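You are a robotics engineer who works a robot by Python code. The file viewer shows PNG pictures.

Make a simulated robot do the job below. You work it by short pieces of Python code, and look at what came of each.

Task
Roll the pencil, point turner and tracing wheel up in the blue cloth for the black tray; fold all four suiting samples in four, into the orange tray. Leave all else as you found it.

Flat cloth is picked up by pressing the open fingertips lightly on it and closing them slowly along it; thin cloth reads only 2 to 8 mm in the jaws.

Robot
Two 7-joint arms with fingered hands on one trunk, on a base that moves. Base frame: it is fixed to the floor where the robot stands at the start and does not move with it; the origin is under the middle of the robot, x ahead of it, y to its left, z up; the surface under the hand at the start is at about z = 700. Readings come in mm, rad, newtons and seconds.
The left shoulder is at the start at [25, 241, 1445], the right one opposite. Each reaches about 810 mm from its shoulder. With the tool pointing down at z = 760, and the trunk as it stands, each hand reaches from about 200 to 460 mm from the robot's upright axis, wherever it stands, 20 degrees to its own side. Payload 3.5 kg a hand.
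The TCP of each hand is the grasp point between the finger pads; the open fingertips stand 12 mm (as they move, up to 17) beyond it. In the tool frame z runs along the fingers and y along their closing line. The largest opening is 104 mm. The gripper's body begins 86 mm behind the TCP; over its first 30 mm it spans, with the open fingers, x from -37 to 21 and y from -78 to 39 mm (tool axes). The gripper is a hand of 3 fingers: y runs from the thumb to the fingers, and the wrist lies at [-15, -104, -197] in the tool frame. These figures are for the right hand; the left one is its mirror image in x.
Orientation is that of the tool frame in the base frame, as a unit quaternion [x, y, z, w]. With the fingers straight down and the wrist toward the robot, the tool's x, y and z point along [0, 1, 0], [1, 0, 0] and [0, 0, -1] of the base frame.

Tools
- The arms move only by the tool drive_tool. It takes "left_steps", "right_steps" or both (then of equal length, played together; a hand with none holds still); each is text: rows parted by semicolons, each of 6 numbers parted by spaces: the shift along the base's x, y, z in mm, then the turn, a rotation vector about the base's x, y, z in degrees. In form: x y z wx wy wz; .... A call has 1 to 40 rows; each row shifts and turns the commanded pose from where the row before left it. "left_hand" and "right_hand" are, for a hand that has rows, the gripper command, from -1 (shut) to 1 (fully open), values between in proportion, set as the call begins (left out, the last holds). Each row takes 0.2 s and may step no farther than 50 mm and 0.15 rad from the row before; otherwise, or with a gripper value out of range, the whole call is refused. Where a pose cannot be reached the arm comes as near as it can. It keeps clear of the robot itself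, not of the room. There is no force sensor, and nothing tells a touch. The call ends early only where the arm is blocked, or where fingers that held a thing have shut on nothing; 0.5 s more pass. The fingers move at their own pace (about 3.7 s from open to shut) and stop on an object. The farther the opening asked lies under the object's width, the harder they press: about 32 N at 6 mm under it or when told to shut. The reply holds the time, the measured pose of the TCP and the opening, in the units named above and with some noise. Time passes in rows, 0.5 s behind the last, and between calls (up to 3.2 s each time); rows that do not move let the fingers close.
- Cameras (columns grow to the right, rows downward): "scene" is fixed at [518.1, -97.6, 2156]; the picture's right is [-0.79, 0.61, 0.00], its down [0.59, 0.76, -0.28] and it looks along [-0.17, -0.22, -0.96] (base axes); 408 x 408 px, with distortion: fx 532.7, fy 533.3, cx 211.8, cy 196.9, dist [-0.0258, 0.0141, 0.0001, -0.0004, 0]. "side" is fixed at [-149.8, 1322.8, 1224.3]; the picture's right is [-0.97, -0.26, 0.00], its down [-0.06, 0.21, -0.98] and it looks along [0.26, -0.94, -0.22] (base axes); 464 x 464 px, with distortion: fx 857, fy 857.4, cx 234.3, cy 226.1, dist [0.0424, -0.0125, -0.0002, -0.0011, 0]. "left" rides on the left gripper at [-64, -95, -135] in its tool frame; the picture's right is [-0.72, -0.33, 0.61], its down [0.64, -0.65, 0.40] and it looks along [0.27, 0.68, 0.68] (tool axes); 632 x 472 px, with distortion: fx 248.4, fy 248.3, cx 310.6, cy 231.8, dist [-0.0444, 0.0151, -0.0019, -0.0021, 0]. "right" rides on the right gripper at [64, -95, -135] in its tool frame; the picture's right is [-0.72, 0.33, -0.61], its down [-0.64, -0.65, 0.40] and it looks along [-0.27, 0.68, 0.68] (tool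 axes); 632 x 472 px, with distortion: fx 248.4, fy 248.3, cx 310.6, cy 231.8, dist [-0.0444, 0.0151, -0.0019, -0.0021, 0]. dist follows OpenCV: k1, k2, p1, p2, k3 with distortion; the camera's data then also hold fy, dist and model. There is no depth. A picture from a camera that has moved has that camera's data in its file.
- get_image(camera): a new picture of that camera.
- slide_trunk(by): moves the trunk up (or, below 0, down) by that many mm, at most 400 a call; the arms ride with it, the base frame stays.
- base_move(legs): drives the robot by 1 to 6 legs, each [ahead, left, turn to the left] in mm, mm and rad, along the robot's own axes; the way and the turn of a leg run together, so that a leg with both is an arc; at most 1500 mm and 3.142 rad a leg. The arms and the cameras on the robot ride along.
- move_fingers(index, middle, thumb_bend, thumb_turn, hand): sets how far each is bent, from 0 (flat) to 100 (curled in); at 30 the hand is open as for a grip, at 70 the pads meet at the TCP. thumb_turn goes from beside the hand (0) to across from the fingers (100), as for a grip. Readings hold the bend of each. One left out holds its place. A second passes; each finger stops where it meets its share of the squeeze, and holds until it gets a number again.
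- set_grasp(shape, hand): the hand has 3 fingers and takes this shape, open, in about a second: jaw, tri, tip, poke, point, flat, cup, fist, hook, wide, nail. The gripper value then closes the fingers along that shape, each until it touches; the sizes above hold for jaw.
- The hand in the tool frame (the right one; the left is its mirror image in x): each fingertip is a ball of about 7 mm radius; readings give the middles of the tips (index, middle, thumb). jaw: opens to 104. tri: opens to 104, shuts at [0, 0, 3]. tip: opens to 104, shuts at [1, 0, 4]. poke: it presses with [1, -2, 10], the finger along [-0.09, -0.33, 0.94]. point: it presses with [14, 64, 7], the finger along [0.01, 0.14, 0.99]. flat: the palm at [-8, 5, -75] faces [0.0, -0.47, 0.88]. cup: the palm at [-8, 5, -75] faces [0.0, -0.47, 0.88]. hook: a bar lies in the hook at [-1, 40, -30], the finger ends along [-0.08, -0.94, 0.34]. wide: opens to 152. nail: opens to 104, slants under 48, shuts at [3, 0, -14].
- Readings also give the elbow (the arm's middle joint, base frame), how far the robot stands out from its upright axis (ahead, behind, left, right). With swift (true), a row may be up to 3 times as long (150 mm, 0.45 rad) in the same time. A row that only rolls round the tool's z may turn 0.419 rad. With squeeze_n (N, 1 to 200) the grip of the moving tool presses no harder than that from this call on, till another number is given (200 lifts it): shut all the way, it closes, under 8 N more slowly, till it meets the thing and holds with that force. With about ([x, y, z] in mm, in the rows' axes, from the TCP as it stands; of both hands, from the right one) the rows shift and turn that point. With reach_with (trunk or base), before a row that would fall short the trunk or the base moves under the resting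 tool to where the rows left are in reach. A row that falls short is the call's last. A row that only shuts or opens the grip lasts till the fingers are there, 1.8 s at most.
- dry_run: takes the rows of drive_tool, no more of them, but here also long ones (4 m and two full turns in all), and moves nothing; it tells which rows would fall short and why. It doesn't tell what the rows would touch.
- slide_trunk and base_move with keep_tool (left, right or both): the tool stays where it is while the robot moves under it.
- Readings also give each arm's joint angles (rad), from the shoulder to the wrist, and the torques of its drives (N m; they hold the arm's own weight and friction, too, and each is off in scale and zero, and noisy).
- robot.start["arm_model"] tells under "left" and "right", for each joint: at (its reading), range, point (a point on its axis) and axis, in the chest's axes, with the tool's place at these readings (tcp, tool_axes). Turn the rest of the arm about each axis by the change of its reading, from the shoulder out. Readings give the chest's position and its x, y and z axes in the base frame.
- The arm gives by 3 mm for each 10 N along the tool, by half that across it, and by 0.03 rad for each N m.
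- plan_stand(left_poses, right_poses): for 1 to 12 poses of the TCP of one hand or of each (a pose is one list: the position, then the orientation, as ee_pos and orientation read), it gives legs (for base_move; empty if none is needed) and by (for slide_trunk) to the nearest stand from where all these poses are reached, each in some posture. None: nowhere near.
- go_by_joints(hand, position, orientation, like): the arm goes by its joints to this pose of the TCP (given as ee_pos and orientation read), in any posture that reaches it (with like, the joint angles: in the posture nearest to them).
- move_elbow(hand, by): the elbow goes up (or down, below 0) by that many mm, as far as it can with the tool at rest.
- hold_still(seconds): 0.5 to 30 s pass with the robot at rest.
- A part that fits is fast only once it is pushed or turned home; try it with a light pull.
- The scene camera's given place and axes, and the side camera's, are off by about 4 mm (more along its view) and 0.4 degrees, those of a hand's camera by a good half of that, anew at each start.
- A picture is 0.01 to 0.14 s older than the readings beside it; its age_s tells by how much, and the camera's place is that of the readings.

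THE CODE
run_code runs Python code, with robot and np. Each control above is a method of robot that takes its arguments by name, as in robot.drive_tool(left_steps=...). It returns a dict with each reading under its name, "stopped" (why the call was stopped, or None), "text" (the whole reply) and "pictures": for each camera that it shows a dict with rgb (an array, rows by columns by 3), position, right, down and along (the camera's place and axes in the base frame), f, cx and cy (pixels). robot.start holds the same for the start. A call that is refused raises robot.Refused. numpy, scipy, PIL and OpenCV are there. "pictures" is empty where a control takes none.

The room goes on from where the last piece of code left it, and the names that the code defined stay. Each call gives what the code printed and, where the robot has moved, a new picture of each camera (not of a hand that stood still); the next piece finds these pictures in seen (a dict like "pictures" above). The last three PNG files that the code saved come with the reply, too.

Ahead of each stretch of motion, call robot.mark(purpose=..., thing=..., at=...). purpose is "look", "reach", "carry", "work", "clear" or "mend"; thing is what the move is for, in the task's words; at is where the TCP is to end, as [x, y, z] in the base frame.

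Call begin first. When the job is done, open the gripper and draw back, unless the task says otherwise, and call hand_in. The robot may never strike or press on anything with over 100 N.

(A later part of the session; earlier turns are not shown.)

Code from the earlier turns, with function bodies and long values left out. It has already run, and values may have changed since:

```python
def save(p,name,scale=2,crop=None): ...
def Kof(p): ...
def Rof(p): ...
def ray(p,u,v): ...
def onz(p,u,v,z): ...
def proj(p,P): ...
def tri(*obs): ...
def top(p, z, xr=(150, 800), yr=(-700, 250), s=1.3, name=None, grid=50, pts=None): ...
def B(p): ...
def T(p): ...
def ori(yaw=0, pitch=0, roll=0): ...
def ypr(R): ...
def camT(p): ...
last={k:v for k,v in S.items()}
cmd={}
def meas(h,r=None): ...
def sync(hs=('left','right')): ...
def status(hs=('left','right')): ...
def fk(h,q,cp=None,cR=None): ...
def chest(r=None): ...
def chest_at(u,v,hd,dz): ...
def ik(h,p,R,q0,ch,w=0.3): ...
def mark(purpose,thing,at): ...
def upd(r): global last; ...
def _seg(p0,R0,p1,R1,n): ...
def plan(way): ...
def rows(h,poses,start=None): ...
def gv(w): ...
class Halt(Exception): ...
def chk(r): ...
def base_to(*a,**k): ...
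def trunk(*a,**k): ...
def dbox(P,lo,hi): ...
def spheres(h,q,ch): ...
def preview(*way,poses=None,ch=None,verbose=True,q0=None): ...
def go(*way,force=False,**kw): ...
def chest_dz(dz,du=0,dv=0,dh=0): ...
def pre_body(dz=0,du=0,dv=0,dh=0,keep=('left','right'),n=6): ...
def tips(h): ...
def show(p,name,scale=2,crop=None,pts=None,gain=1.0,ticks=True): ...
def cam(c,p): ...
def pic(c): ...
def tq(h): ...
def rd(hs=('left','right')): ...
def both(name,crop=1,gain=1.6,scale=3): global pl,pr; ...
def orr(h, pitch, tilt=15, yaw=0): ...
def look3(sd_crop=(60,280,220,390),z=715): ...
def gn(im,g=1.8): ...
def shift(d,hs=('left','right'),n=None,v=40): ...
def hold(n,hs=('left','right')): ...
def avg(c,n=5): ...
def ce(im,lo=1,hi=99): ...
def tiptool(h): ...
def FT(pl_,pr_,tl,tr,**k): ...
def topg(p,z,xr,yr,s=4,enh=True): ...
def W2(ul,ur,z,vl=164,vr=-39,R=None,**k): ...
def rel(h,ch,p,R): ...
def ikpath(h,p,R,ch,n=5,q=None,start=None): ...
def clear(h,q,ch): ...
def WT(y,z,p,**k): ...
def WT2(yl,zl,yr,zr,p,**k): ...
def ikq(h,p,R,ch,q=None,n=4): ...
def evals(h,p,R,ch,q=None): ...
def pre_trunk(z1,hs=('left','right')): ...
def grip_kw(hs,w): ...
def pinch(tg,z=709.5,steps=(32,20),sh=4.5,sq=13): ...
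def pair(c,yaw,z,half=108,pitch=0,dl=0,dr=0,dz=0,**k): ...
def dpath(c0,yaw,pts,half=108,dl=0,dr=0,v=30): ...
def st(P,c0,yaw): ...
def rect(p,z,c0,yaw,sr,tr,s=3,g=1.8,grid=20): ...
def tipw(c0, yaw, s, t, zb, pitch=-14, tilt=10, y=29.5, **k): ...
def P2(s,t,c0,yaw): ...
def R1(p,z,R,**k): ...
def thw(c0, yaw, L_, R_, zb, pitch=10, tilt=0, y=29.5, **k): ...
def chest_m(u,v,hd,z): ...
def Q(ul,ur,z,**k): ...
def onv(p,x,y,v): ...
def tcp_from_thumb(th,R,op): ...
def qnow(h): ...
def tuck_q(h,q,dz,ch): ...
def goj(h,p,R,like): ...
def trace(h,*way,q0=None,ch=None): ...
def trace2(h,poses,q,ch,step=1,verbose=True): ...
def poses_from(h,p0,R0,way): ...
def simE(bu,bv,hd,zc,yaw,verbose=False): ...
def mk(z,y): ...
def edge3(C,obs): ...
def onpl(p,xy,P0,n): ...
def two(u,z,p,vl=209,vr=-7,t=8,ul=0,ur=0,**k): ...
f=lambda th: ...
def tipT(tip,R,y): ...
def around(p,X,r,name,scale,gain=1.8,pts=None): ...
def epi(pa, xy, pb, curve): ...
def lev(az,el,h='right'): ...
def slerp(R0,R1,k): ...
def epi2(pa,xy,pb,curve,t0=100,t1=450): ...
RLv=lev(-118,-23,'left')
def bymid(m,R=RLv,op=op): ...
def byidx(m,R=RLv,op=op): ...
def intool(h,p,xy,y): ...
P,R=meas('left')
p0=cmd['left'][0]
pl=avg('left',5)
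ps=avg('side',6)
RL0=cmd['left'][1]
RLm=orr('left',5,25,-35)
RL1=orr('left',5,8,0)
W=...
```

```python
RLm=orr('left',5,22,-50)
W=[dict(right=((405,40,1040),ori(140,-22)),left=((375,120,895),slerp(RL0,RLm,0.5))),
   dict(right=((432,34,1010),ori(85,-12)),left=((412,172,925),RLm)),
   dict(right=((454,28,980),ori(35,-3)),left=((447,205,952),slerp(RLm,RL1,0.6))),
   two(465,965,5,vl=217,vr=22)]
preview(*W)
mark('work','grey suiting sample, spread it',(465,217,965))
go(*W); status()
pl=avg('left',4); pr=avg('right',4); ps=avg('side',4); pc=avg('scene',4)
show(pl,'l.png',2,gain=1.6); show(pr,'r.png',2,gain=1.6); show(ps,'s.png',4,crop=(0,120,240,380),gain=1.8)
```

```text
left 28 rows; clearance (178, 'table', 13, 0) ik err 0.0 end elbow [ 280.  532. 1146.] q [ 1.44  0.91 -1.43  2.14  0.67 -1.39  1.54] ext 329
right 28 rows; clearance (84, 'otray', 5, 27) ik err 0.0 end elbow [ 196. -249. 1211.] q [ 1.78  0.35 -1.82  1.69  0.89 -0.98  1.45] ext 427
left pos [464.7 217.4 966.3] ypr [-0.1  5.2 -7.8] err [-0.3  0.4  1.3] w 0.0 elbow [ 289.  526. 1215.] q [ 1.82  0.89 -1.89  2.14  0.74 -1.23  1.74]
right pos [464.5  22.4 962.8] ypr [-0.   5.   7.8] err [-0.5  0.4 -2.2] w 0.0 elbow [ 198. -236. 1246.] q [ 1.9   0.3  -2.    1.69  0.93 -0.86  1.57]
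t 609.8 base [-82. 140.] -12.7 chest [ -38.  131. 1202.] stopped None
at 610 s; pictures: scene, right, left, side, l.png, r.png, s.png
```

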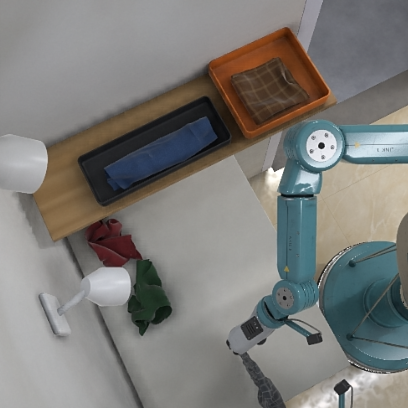

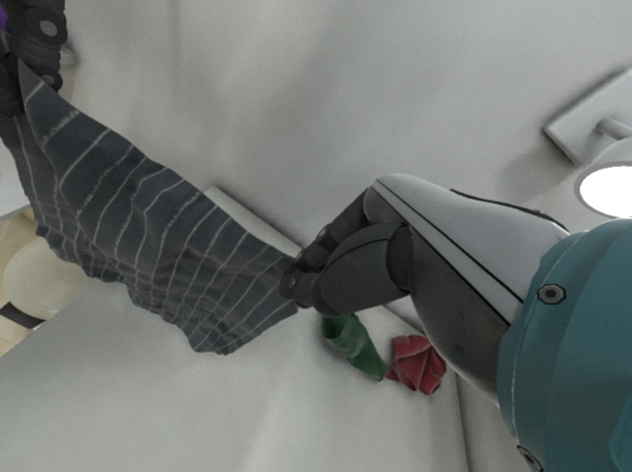

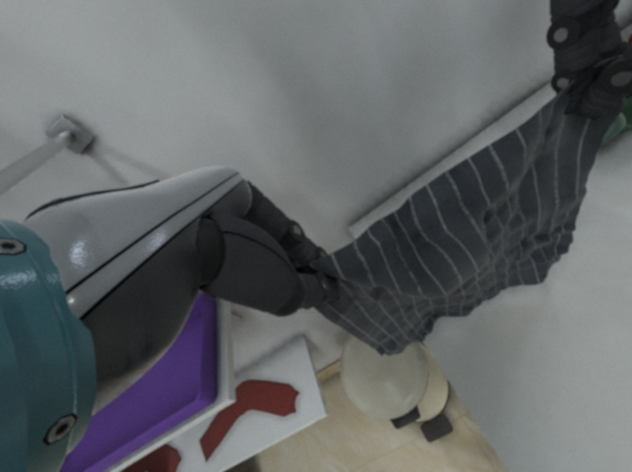

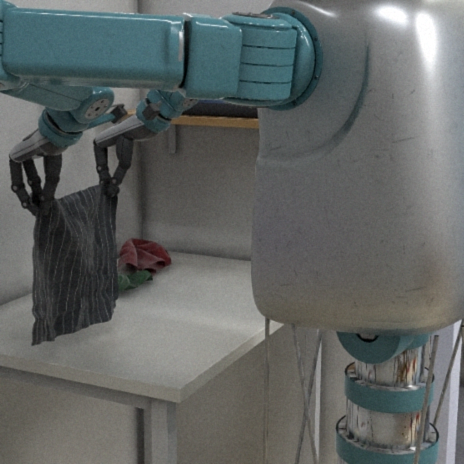

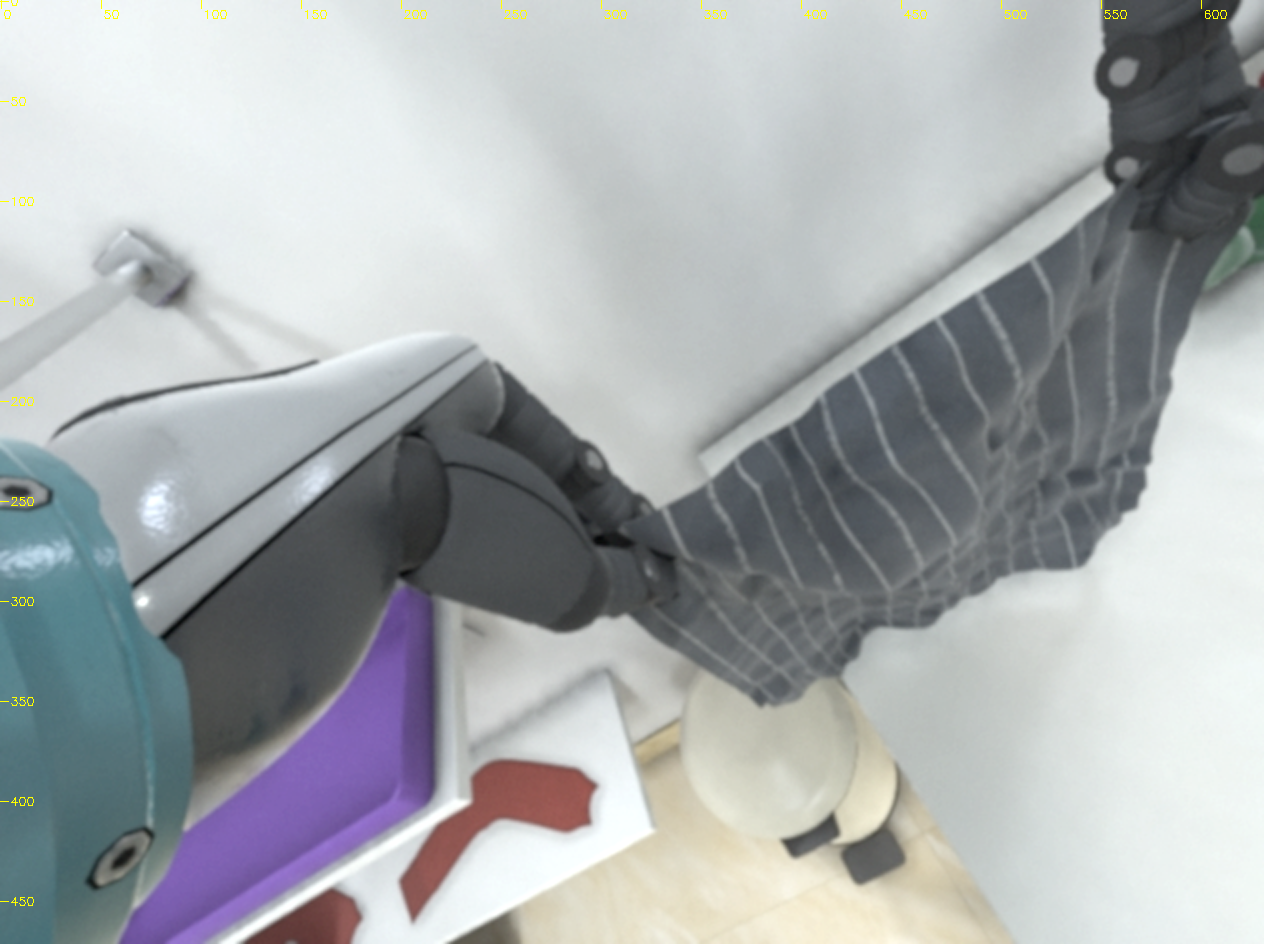

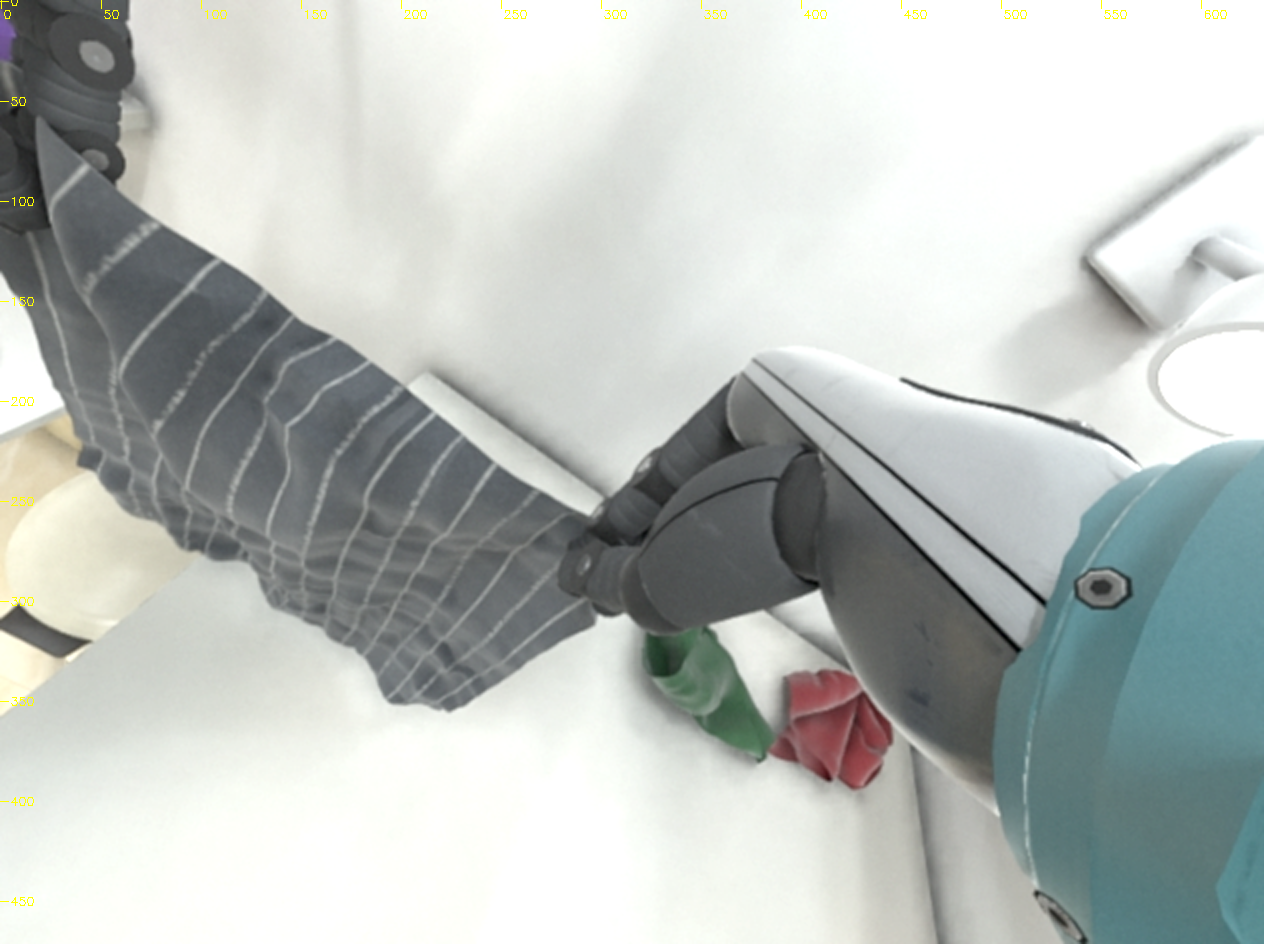

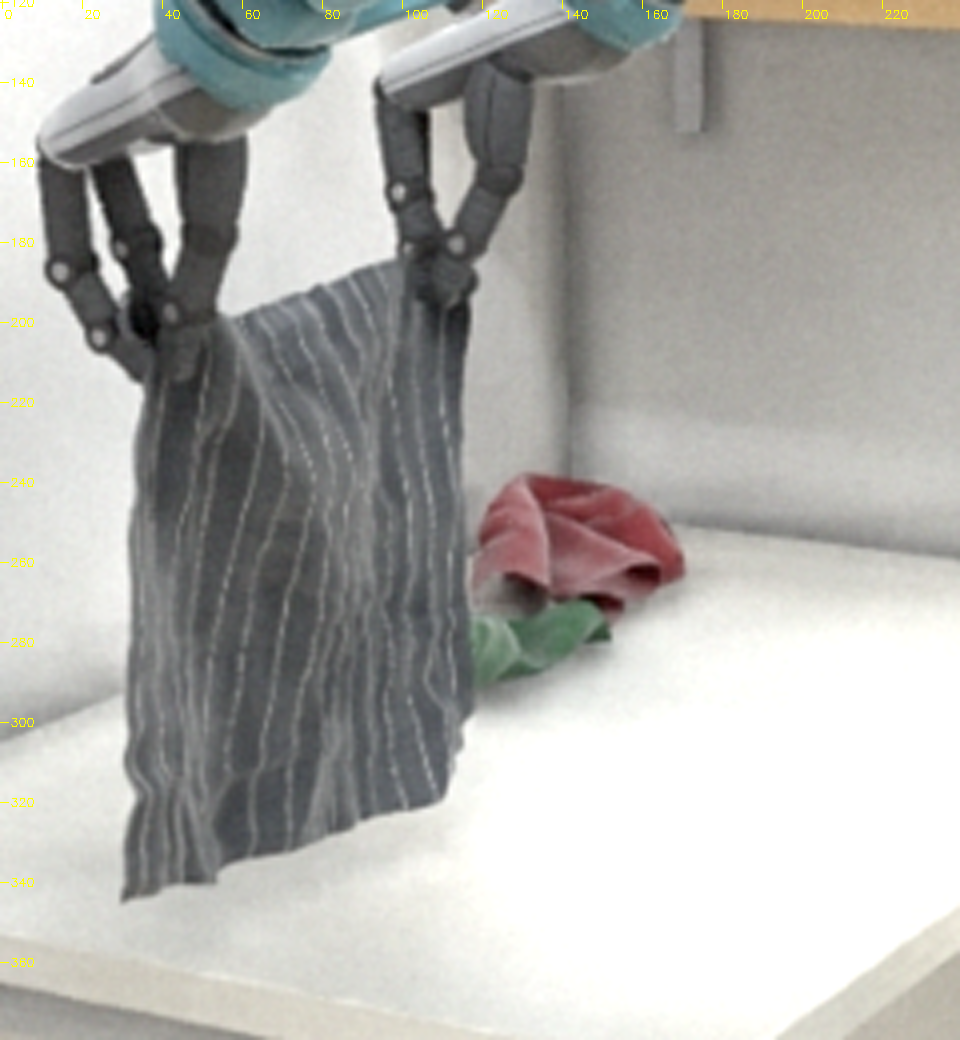

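```python
go(two(465,965,5,vl=222,vr=13,n=2))
upd(robot.move_elbow(hand='right',by=-300)); status()
pl=avg('left',4); pr=avg('right',4); ps=avg('side',4)
show(pl,'l.png',4,crop=(290,60,632,370),gain=1.8); show(pr,'r.png',4,crop=(0,40,330,370),gain=1.8); show(ps,'s.png',5,crop=(0,160,160,360),gain=1.8)
```

```text
left pos [464.8 222.  966.2] ypr [-0.2  5.2 -7.7] err [-0.2  0.   1.2] w 0.0 elbow [ 286.  529. 1218.] q [ 1.85  0.9  -1.92  2.15  0.74 -1.21  1.74]
right pos [463.6  13.  962.8] ypr [-0.1  5.   7.6] err [-1.4 -0.  -2.2] w 0.0 elbow [133. -95. 974.] q [ 0.77 -0.15 -0.42  1.71  0.06 -1.6   0.32]
t 614.3 base [-82. 140.] -12.7 chest [ -37.  131. 1200.] stopped None
at 614 s; pictures: scene, right, left, side, l.png, r.png, s.png
```

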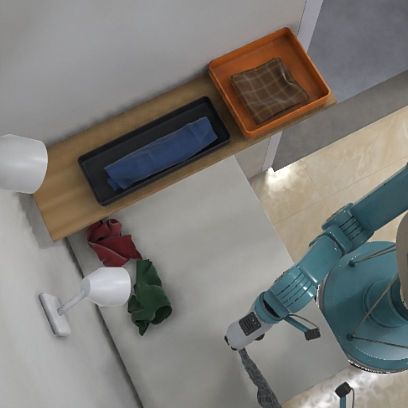

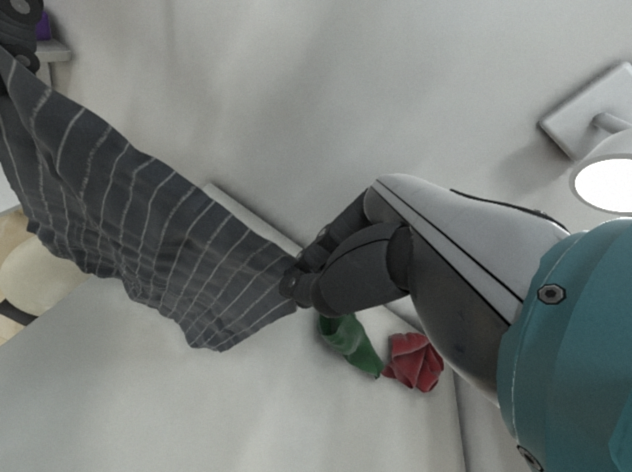

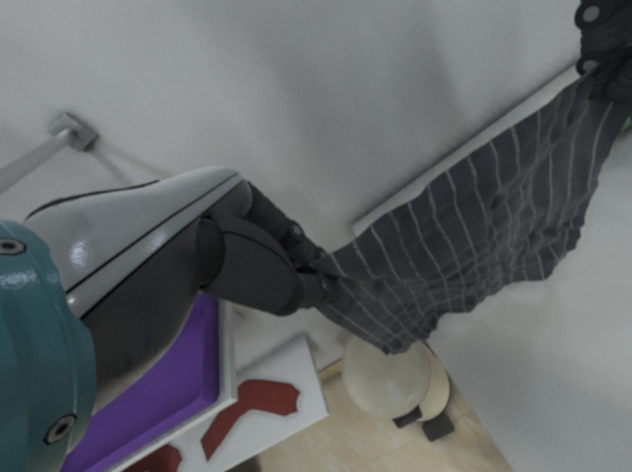

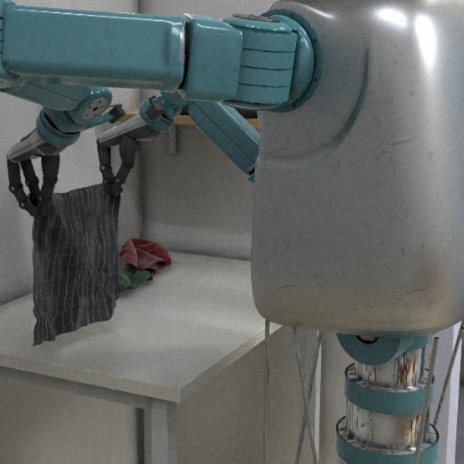

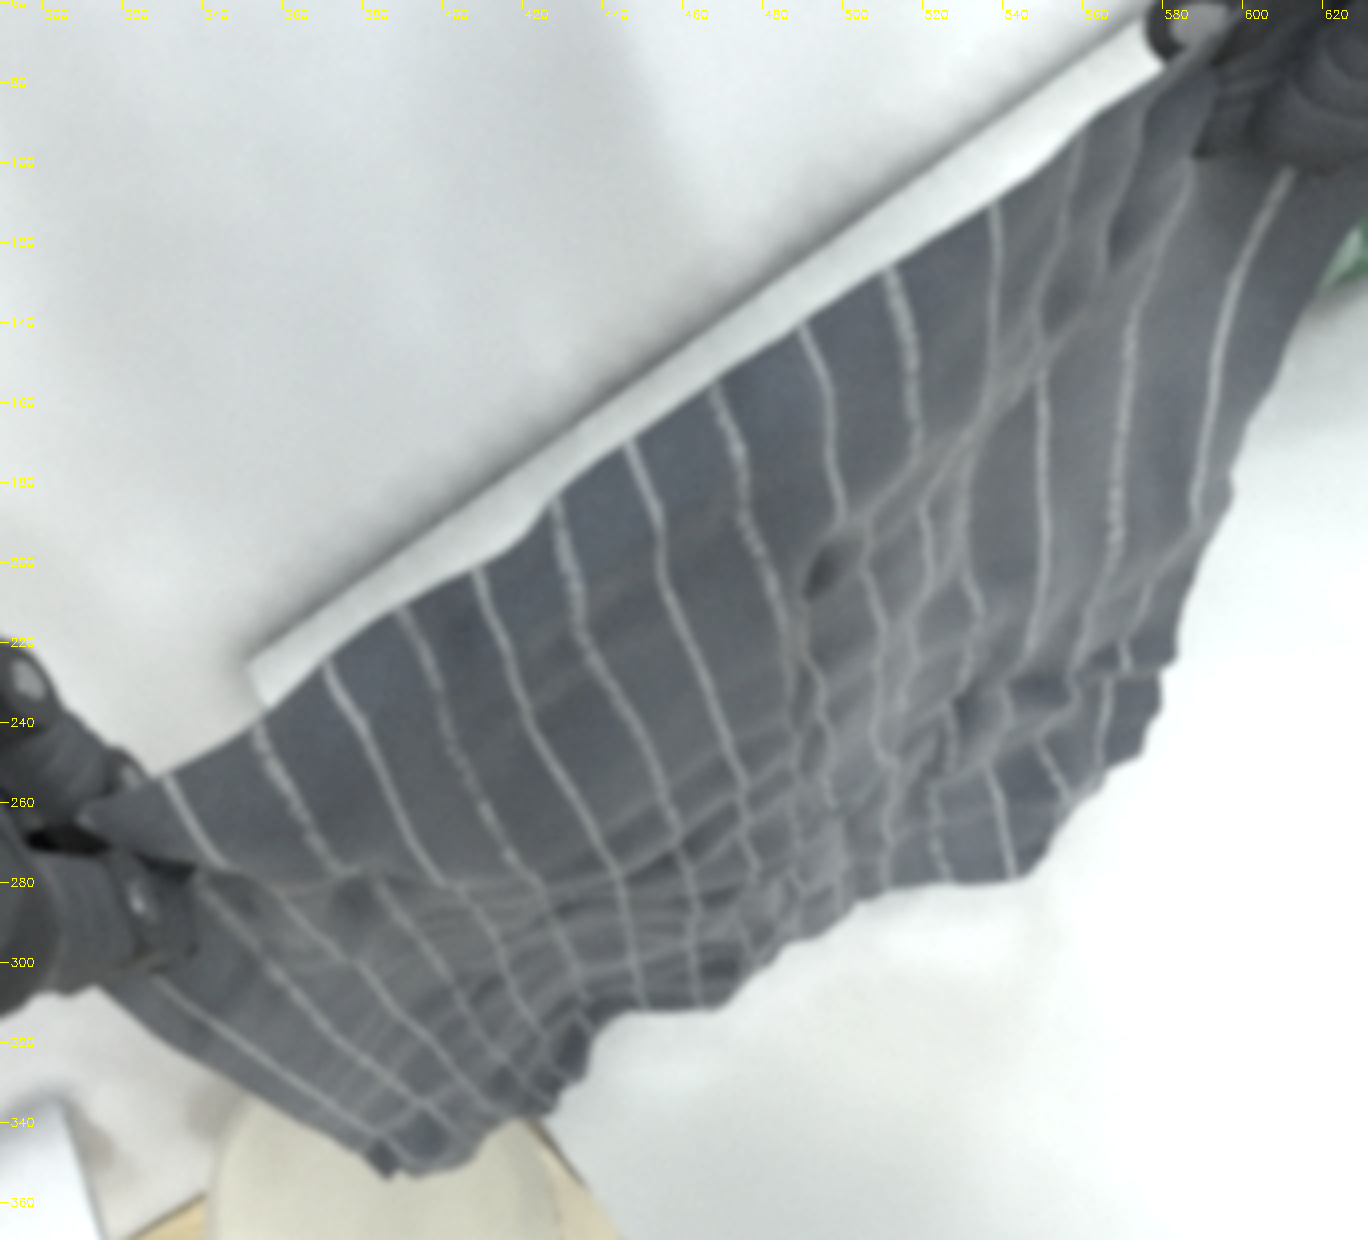

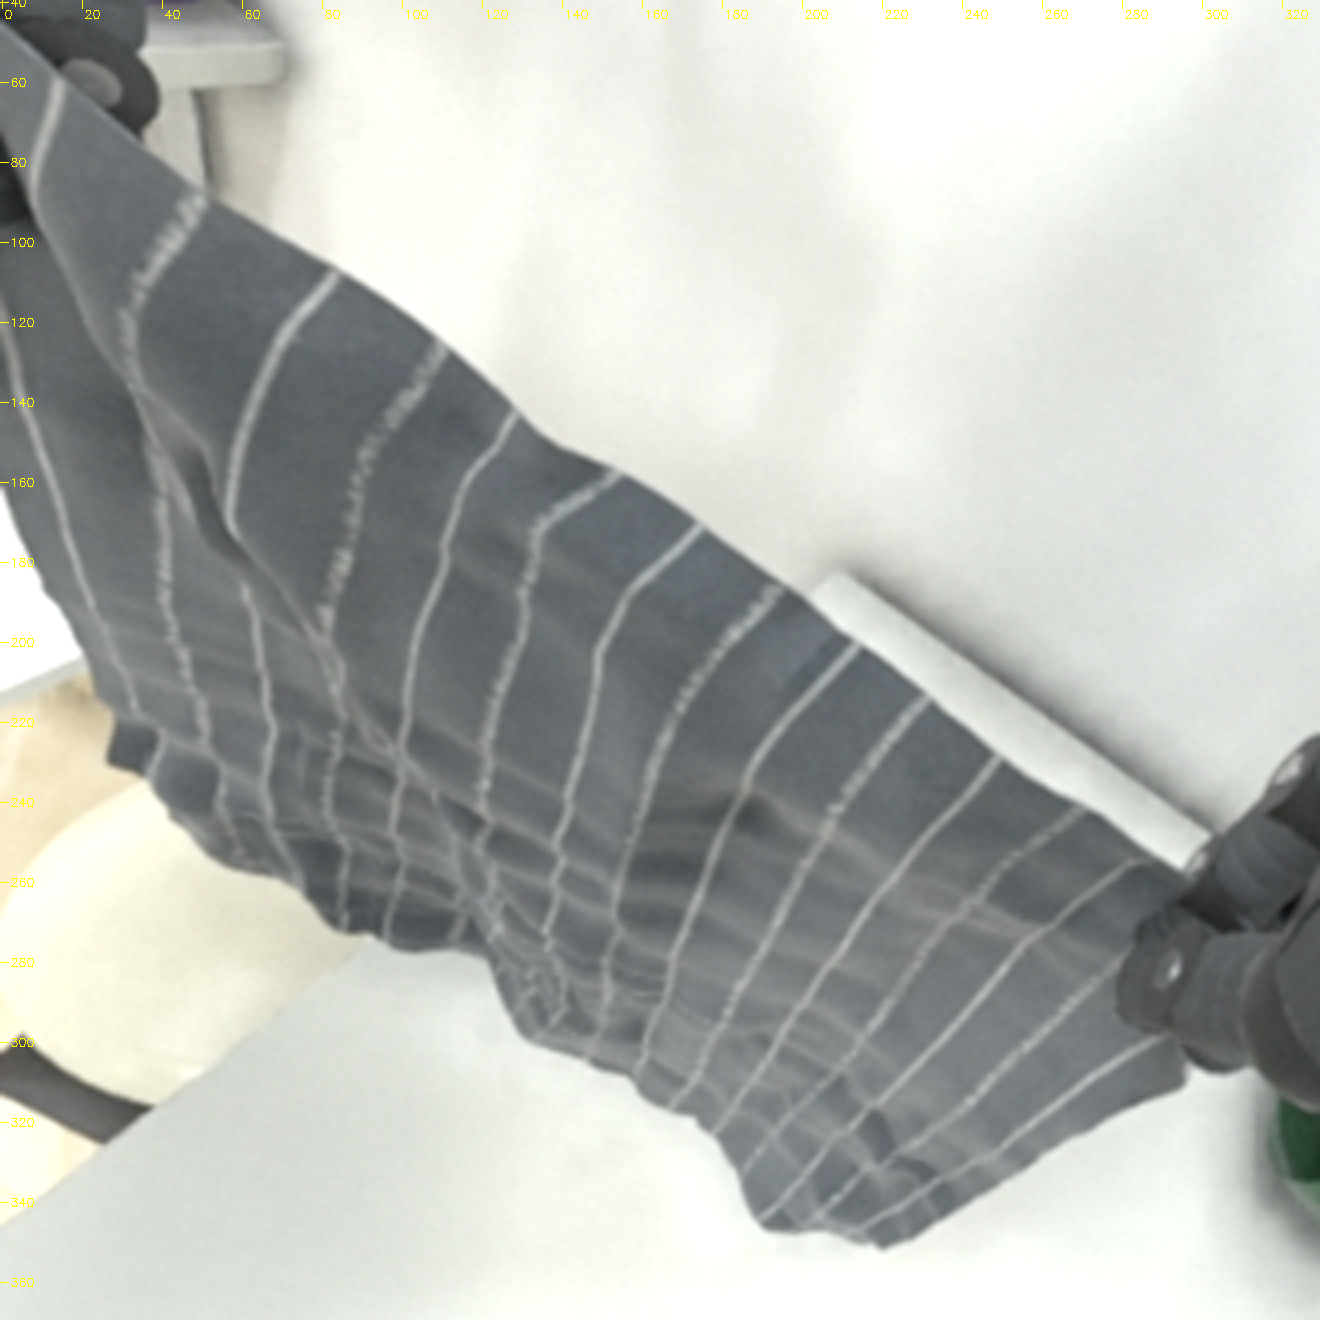

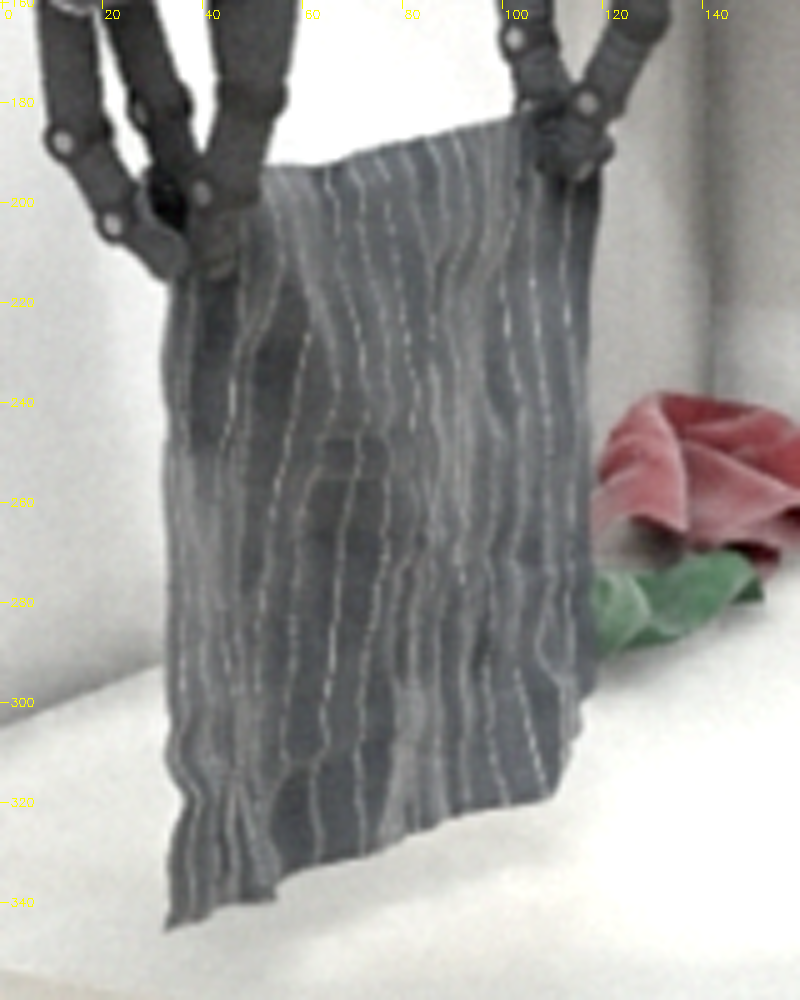

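```python
print('BL',tri((pl,386,354),(pr,26.5,231),(ps,32.5,345)))
print('BR',tri((pl,575,248),(pr,220,351.5)))
print('top',tri((pl,427,184),(pr,153,157)),tri((pl,447,168),(pr,174,170)),tri((pl,330,253),(pr,15,59)),tri((pl,537,110),(pr,249,229)))
print('bot',tri((pl,450,312),(pr,118,278)),tri((pl,543,280),(pr,191,346)))
for xy in [(313,306),(340,326),(370,343)]: print(xy,epi2(pl,xy,ps,[(35,215),(32,228),(32.5,260),(32.5,310),(35,320),(32.5,345)]))
for xy in [(296,310),(265,324),(240,340)]: print(xy,epi2(pr,xy,pl,[(630,112),(615,133),(600,168),(595,195),(585,215),(575,248)]))
```

```text
BL (array([466.5, 252. , 752.1]), [4.2, 7.0, 6.0])
BR (array([458.7,   4.6, 765.1]), [1.1, 1.1])
top (array([465.3, 130.2, 979.6]), [0.5, 0.5]) (array([464.7, 116.1, 981.5]), [0.5, 0.5]) (array([458.9, 202.3, 986.9]), [0.1, 0.1]) (array([460.9,  61.2, 981.3]), [0.6, 0.6])
bot (array([471. , 151.6, 763.3]), [2.0, 2.0]) (array([461.6,  34.4, 715.2]), [1.5, 1.5])
(313, 306) (array([454.8, 237.6, 955.9]), 0.1, array([ 34.8, 215.7]))
(340, 326) (array([458.9, 242.6, 901.8]), 0.1, array([ 32.3, 250.2]))
(370, 343) (array([462.9, 243.6, 825.3]), 0.1, array([ 32.5, 297.2]))
(296, 310) (array([462.5,  -5.1, 930.8]), 4.5, array([630., 112.]))
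(265, 324) (array([4.618e+02, 4.000e-01, 8.846e+02]), 0.3, array([601.2, 165.3]))
(240, 340) (array([459.9,   2.3, 828.2]), 0.1, array([586.8, 211.4]))
at 614 s; pictures: none, as the robot has not moved
```

```python
print(tri((pr,26.5,231),(ps,32.5,345)),tri((pl,386,354),(ps,32.5,345)),tri((pl,394,353),(ps,32.5,345)))
Bs=[(32.5,345),(42,341),(54,339),(56,336),(75,330),(80,326),(92,322),(110,319),(113,312),(116,305),(119,298)]
for xy in [(26.5,231),(37,234),(58,256),(72,259),(85,272),(96,276),(120,279),(131,298),(158,308),(179,323),(190,346),(203,347),(220,351)]: print('r',xy,*epi2(pr,xy,ps,Bs,200,600))
for xy in [(394,353),(402,352),(415,340),(427,337),(440,318),(450,312),(470,311),(485,296),(505,285),(526,280),(543,280),(556,260),(566,254),(575,248),(579,236),(584,224)]: print('l',xy,*epi2(pl,xy,ps,Bs,200,600))
```

```text
(array([464.4, 255.4, 752.5]), [5.8, 5.8]) (array([467.5, 247.8, 747.6]), [2.7, 2.7]) (array([468.5, 240.7, 743.8]), [1.3, 1.3])
r (26.5, 231) [468.7 257.5 755.9] 7.5 [ 32.5 345. ]
r (37, 234) [472.7 250.9 752.2] 6.5 [ 32.5 345. ]
r (58, 256) [466.4 220.5 744.8] 0.1 [ 42.3 340.9]
r (72, 259) [472.6 210.3 740.5] 0.1 [ 43.5 340.7]
r (85, 272) [468.6 190.  737.5] 0.1 [ 53.4 339.1]
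r (96, 276) [470.4 177.5 739.2] 0.1 [ 57.  335.7]
r (120, 279) [484.5 158.  730.9] 0.1 [ 57.5 335.5]
r (131, 298) [471.2 131.1 733.2] 0.1 [ 73.5 330.5]
r (158, 308) [478.   98.1 731. ] 0.1 [ 81.5 325.5]
r (179, 323) [476.3  65.1 727.9] 0.1 [ 93.4 321.8]
r (190, 346) [458.1  36.5 731.5] 0.1 [111.  316.7]
r (203, 347) [463.9  21.9 733.9] 0.0 [112.7 312.7]
r (220, 351) [464.3   2.7 752.3] 0.0 [118.1 300.2]
l (394, 353) [466.8 239.6 745.5] 0.1 [ 34.7 344.1]
l (402, 352) [462.4 229.5 747.3] 0.0 [ 40.8 341.5]
l (415, 340) [468.9 207.6 741. ] 0.1 [ 46.3 340.3]
l (427, 337) [465.3 192.6 738.9] 0.1 [ 53.7 339.1]
l (440, 318) [478.6 164.6 734.1] 0.1 [ 57.9 335.4]
l (450, 312) [479.1 149.4 732.4] 0.1 [ 63.3 333.7]
l (470, 311) [466.5 129.5 736.3] 0.1 [ 76.3 329. ]
l (485, 296) [473.2 102.7 733.8] 0.2 [ 82.5 325.2]
l (505, 285) [473.   74.8 730.8] 0.1 [ 91.7 322.1]
l (526, 280) [466.1  52.4 728.5] 0.1 [102.2 320.3]
l (543, 280) [455.6  40.9 732.3] 0.0 [110.8 317.2]
l (556, 260) [464.9  15.4 738.7] 0.0 [114.2 309.1]
l (566, 254) [460.7   9.6 752.7] 0.0 [117.6 301.2]
l (575, 248) [4.601e+02 3.000e-01 7.565e+02] 1.7 [119. 298.]
l (579, 236) [470.5 -17.2 750.3] 2.2 [119. 298.]
l (584, 224) [481.  -36.3 743.9] 3.2 [119. 298.]
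at 614 s; pictures: none, as the robot has not moved
```

```python
vl,vr=208,-3
W=[two(468,945,5,vl,vr,v=12),two(450,916,10,vl,vr,v=14),two(407,890,15,vl,vr,v=16),two(342,861,18,vl,vr,v=18),two(292,833,18,vl,vr,v=16),two(278,804,10,vl,vr,v=12)]
preview(*W); q=trace('right',*W)
```

```text
left 21 rows; clearance (162, 'table', 14, 20) ik err 0.0 end elbow [ 266.  490. 1049.] q [ 1.11  0.71 -2.05  2.38 -0.15 -1.73  2.16] ext 269
right 21 rows; clearance (138, 'shelf', 5, 13) ik err 0.0 end elbow [ -88. -188.  905.] q [ 0.06  0.33 -0.68  2.21 -0.12 -1.17  0.62] ext 313
[466.   8. 958.] [131. -97. 972.] (156, 'lamp', 14) [ 0.76 -0.15 -0.41  1.7   0.07 -1.58  0.31]
[467.   2. 952.] [128. -99. 969.] (154, 'lamp', 14) [ 0.75 -0.14 -0.39  1.69  0.07 -1.57  0.29]
[468.  -3. 945.] [ 125. -100.  967.] (152, 'lamp', 14) [ 0.73 -0.14 -0.38  1.69  0.08 -1.55  0.28]
[462.  -3. 935.] [ 113. -106.  957.] (161, 'lamp', 14) [ 0.69 -0.11 -0.41  1.73  0.08 -1.5   0.3 ]
[456.  -3. 926.] [ 101. -112.  948.] (170, 'lamp', 14) [ 0.64 -0.07 -0.43  1.77  0.08 -1.46  0.31]
[450.  -3. 916.] [  88. -118.  940.] (178, 'shelf', 3) [ 0.6  -0.04 -0.46  1.8   0.07 -1.41  0.34]
[439.  -3. 910.] [  75. -126.  932.] (173, 'shelf', 3) [ 0.56 -0.   -0.49  1.86  0.07 -1.38  0.37]
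[428.  -3. 903.] [  61. -135.  926.] (169, 'shelf', 3) [ 0.51  0.03 -0.52  1.9   0.06 -1.36  0.4 ]
[418.  -3. 896.] [  48. -143.  921.] (165, 'shelf', 3) [ 0.47  0.07 -0.54  1.95  0.05 -1.32  0.43]
[407.  -3. 890.] [  34. -152.  916.] (161, 'shelf', 4) [ 0.43  0.11 -0.57  1.99  0.03 -1.29  0.46]
[391.  -3. 883.] [  18. -163.  913.] (154, 'shelf', 4) [ 0.39  0.17 -0.61  2.04  0.01 -1.27  0.51]
[374.  -3. 876.] [   3. -175.  911.] (148, 'shelf', 4) [ 0.35  0.22 -0.64  2.09 -0.02 -1.24  0.56]
[358.  -3. 868.] [ -13. -187.  910.] (143, 'shelf', 4) [ 0.31  0.27 -0.68  2.14 -0.05 -1.21  0.61]
[342.  -3. 861.] [ -29. -198.  911.] (138, 'shelf', 5) [ 0.27  0.32 -0.72  2.18 -0.09 -1.18  0.67]
[330.  -3. 854.] [ -43. -199.  909.] (142, 'shelf', 4) [ 0.22  0.34 -0.72  2.2  -0.12 -1.16  0.68]
[317.  -3. 847.] [ -59. -197.  907.] (150, 'shelf', 4) [ 0.17  0.34 -0.71  2.22 -0.15 -1.14  0.67]
[304.  -3. 840.] [ -75. -196.  907.] (157, 'shelf', 4) [ 0.11  0.35 -0.71  2.24 -0.18 -1.11  0.67]
[292.  -3. 833.] [ -91. -195.  907.] (163, 'shelf', 4) [ 0.06  0.36 -0.7   2.25 -0.21 -1.08  0.67]
[287.  -3. 823.] [ -90. -193.  907.] (165, 'shelf', 3) [ 0.06  0.35 -0.7   2.24 -0.17 -1.11  0.65]
[283.  -3. 814.] [ -89. -190.  906.] (166, 'shelf', 3) [ 0.06  0.34 -0.69  2.23 -0.14 -1.14  0.64]
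[278.  -3. 804.] [ -88. -188.  905.] (161, 'table', 14) [ 0.06  0.33 -0.68  2.21 -0.12 -1.17  0.62]
at 614 s; pictures: none, as the robot has not moved
```

```python
mark('work','grey suiting sample, first fold',(410,208,727))
go(*W); status()
pl=avg('left',4); pr=avg('right',4); ps=avg('side',4); pc=avg('scene',4)
show(pl,'l.png',3,crop=(250,40,632,400),gain=1.8); show(pr,'r.png',3,crop=(0,40,380,400),gain=1.8); show(ps,'s.png',5,crop=(20,240,240,400),gain=1.8)
```

```text
left pos [277.3 208.3 804.9] ypr [-0.2 10.3 -7.8] err [-0.7  0.3  0.9] w 0.0 elbow [ 262.  492. 1045.] q [ 1.09  0.72 -2.03  2.39 -0.17 -1.73  2.13]
right pos [276.6  -2.6 801.5] ypr [ 0.1 10.   7.9] err [-1.4  0.4 -2.5] w 0.0 elbow [ -80. -205.  910.] q [ 0.1   0.39 -0.74  2.2  -0.12 -1.17  0.7 ]
t 619.4 base [-82. 140.] -12.7 chest [ -37.  131. 1200.] stopped None
at 619 s; pictures: scene, right, left, side, l.png, r.png, s.png
```

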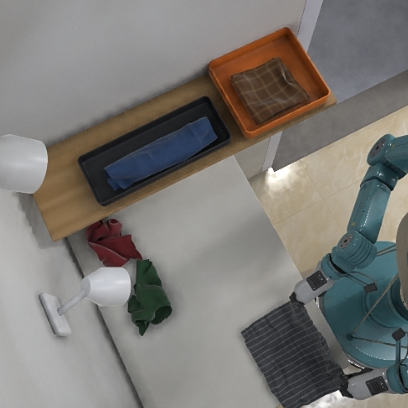

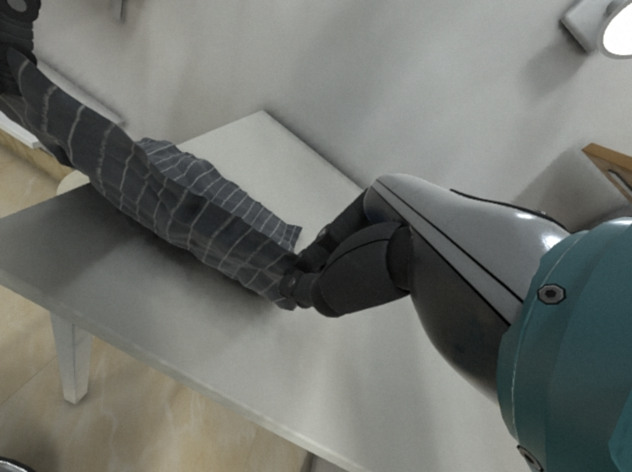

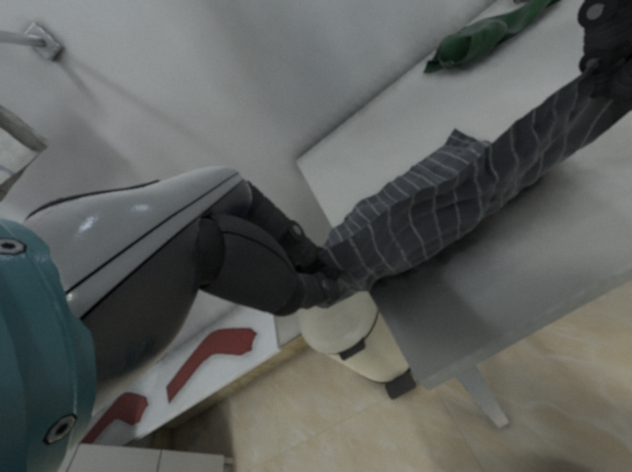

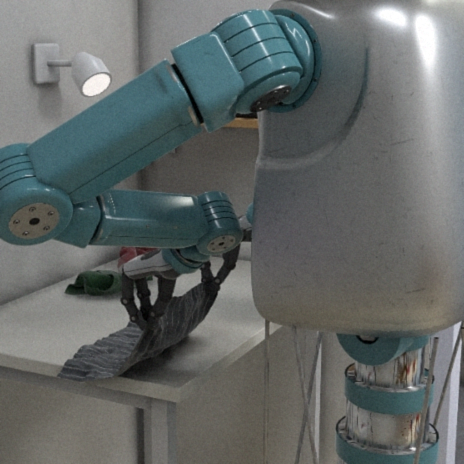

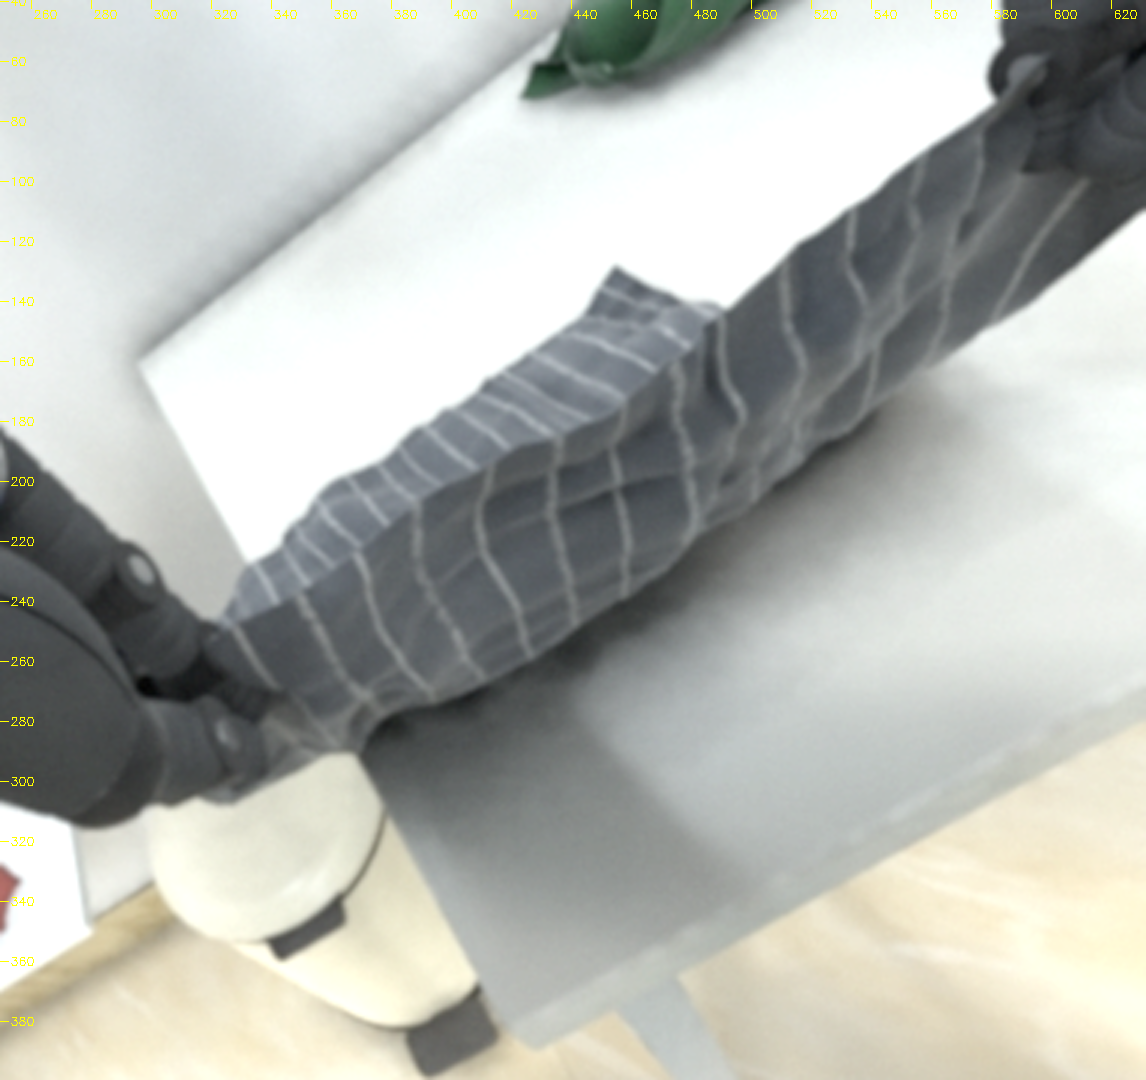

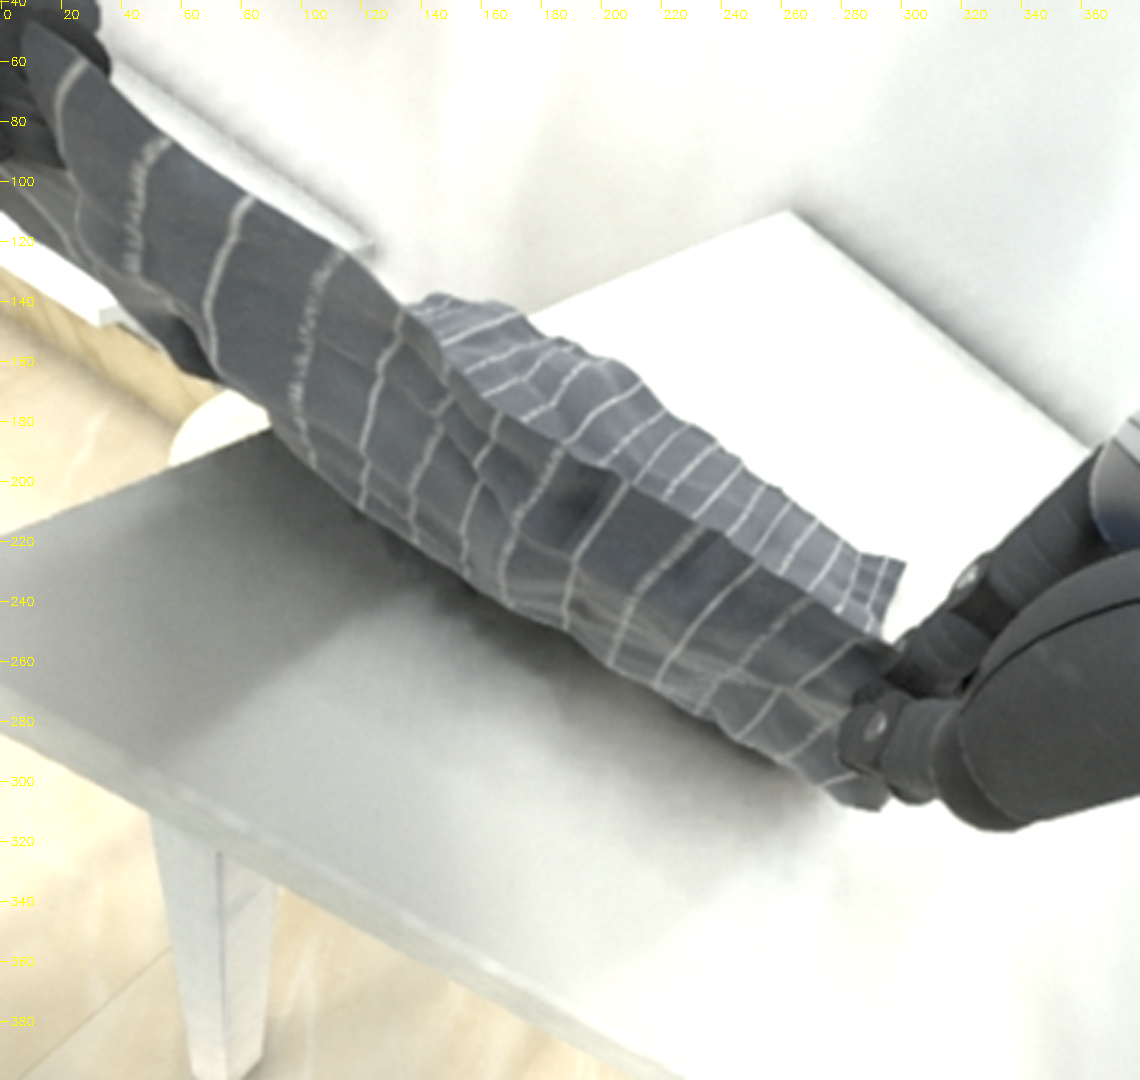

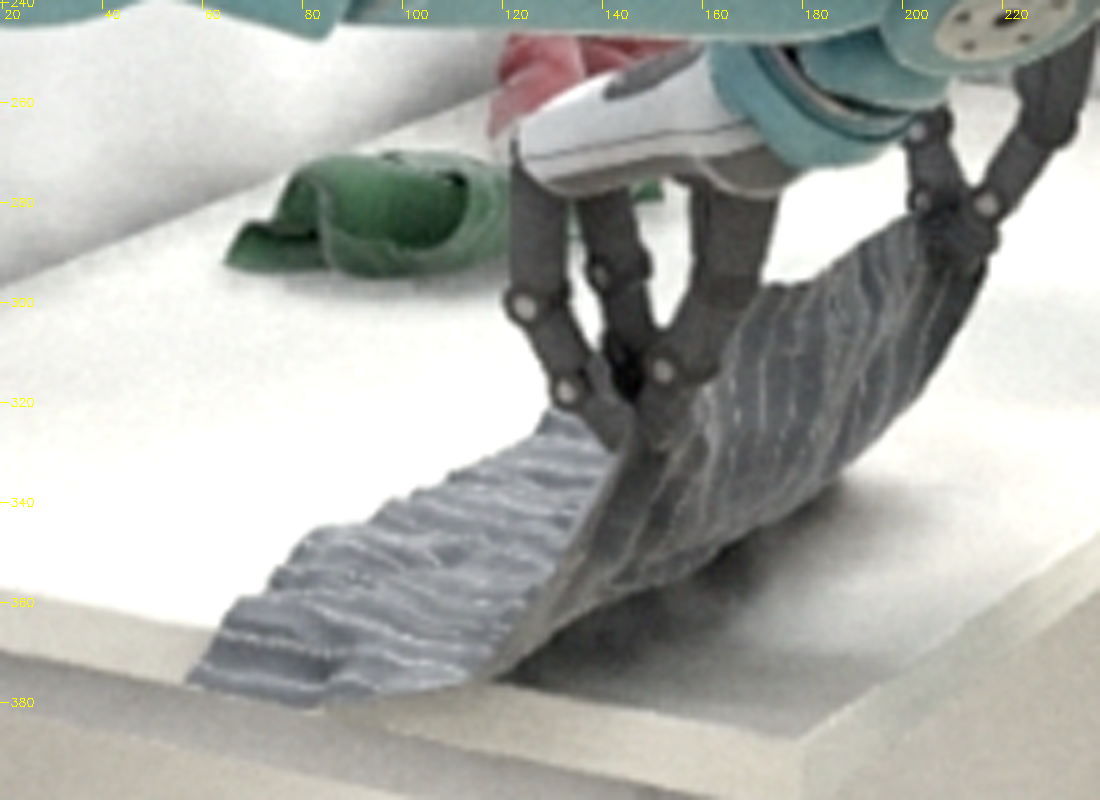

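```python
print('BR',tri((pl,454,128),(pr,301.5,227)),onz(pl,454,128,704).round(),onz(pr,301.5,227,704).round(),onz(pc,240,333,704).round())
for xy in [(444,146),(425,158),(410,170),(390,184),(362,199),(345,217),(331,229)]: print('l',onz(pl,*xy,705).round())
for xy in [(286,224),(270,214),(246,194),(222,177),(205,160),(180,150),(168,141),(146,137)]: print('r',onz(pr,*xy,705).round())
print('BL side',onv(ps,57,376,228).round(),onv(ps,57,376,222).round(),tri((ps,57,376),(pr,140,140)))
for xy in [(83,381),(100,378),(115,375),(125,362),(135,345)]: print(onv(ps,*xy,228).round())
im=rect(pc,704,(0,0),0,(230,500),(-60,250),4,1.8)
```

```text
BR (array([445.1, -10.3, 716.2]), [0.4, 0.4]) [462. -21. 704.] [461. -13. 704.] [440.  -9. 704.]
l [442.  11. 705.]
l [445.  39. 705.]
l [443.  65. 705.]
l [444.  97. 705.]
l [454. 140. 705.]
l [443. 175. 705.]
l [440. 201. 705.]
r [443.  10. 705.]
r [440.  37. 705.]
r [445.  80. 705.]
r [445. 120. 705.]
r [453. 153. 705.]
r [439. 182. 705.]
r [439. 201. 705.]
r [420. 217. 705.]
BL side [435. 228. 693.] [439. 222. 690.] (array([430.5, 229.7, 690.9]), [3.8, 3.8])
[384. 228. 693.]
[352. 228. 704.]
[323. 228. 714.]
[304. 228. 738.]
[285. 228. 769.]
at 619 s; pictures: none, as the robot has not moved
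```

```python
W=[two(295,802,7,209,-2,v=12),two(318,798,2,209,-2,v=12),two(352,782,-10,210,-1,v=13),two(384,759,-20,210,-1,v=13),two(408,740,-26,210,0,v=11),two(421,728,-28,210,0,v=8)]
preview(*W); go(*W); status()
pl=avg('left',4); pr=avg('right',4); ps=avg('side',5); pc=avg('scene',4)
show(pl,'l.png',3,crop=(250,40,632,472),gain=1.8); show(pr,'r.png',3,crop=(0,40,380,472),gain=1.8); show(ps,'s.png',6,crop=(20,280,200,400),gain=1.8)
```

```text
left 17 rows; clearance (73, 'table', 14, 16) ik err 0.0 end elbow [ 302.  460. 1094.] q [ 1.33  0.63 -1.86  1.46  1.15 -0.88  1.33] ext 471
right 17 rows; clearance (69, 'table', 14, 16) ik err 0.0 end elbow [ 153. -116.  994.] q [ 0.89 -0.08 -0.66  0.82  0.44 -1.31  0.37] ext 555
left pos [420.7 210.3 729.6] ypr [ -0.3 -27.9  -8. ] err [-0.3  0.3  1.6] w 0.0 elbow [ 302.  462. 1093.] q [ 1.32  0.64 -1.84  1.47  1.14 -0.89  1.32]
right pos [4.201e+02 4.000e-01 7.260e+02] ypr [ -0.1 -27.8   7.7] err [-0.9  0.4 -2. ] w 0.0 elbow [ 156. -125.  998.] q [ 0.91 -0.05 -0.78  0.83  0.54 -1.28  0.42]
t 623.3 base [-82. 140.] -12.7 chest [ -37.  131. 1200.] stopped None
at 623 s; pictures: scene, right, left, side, l.png, r.png, s.png
```

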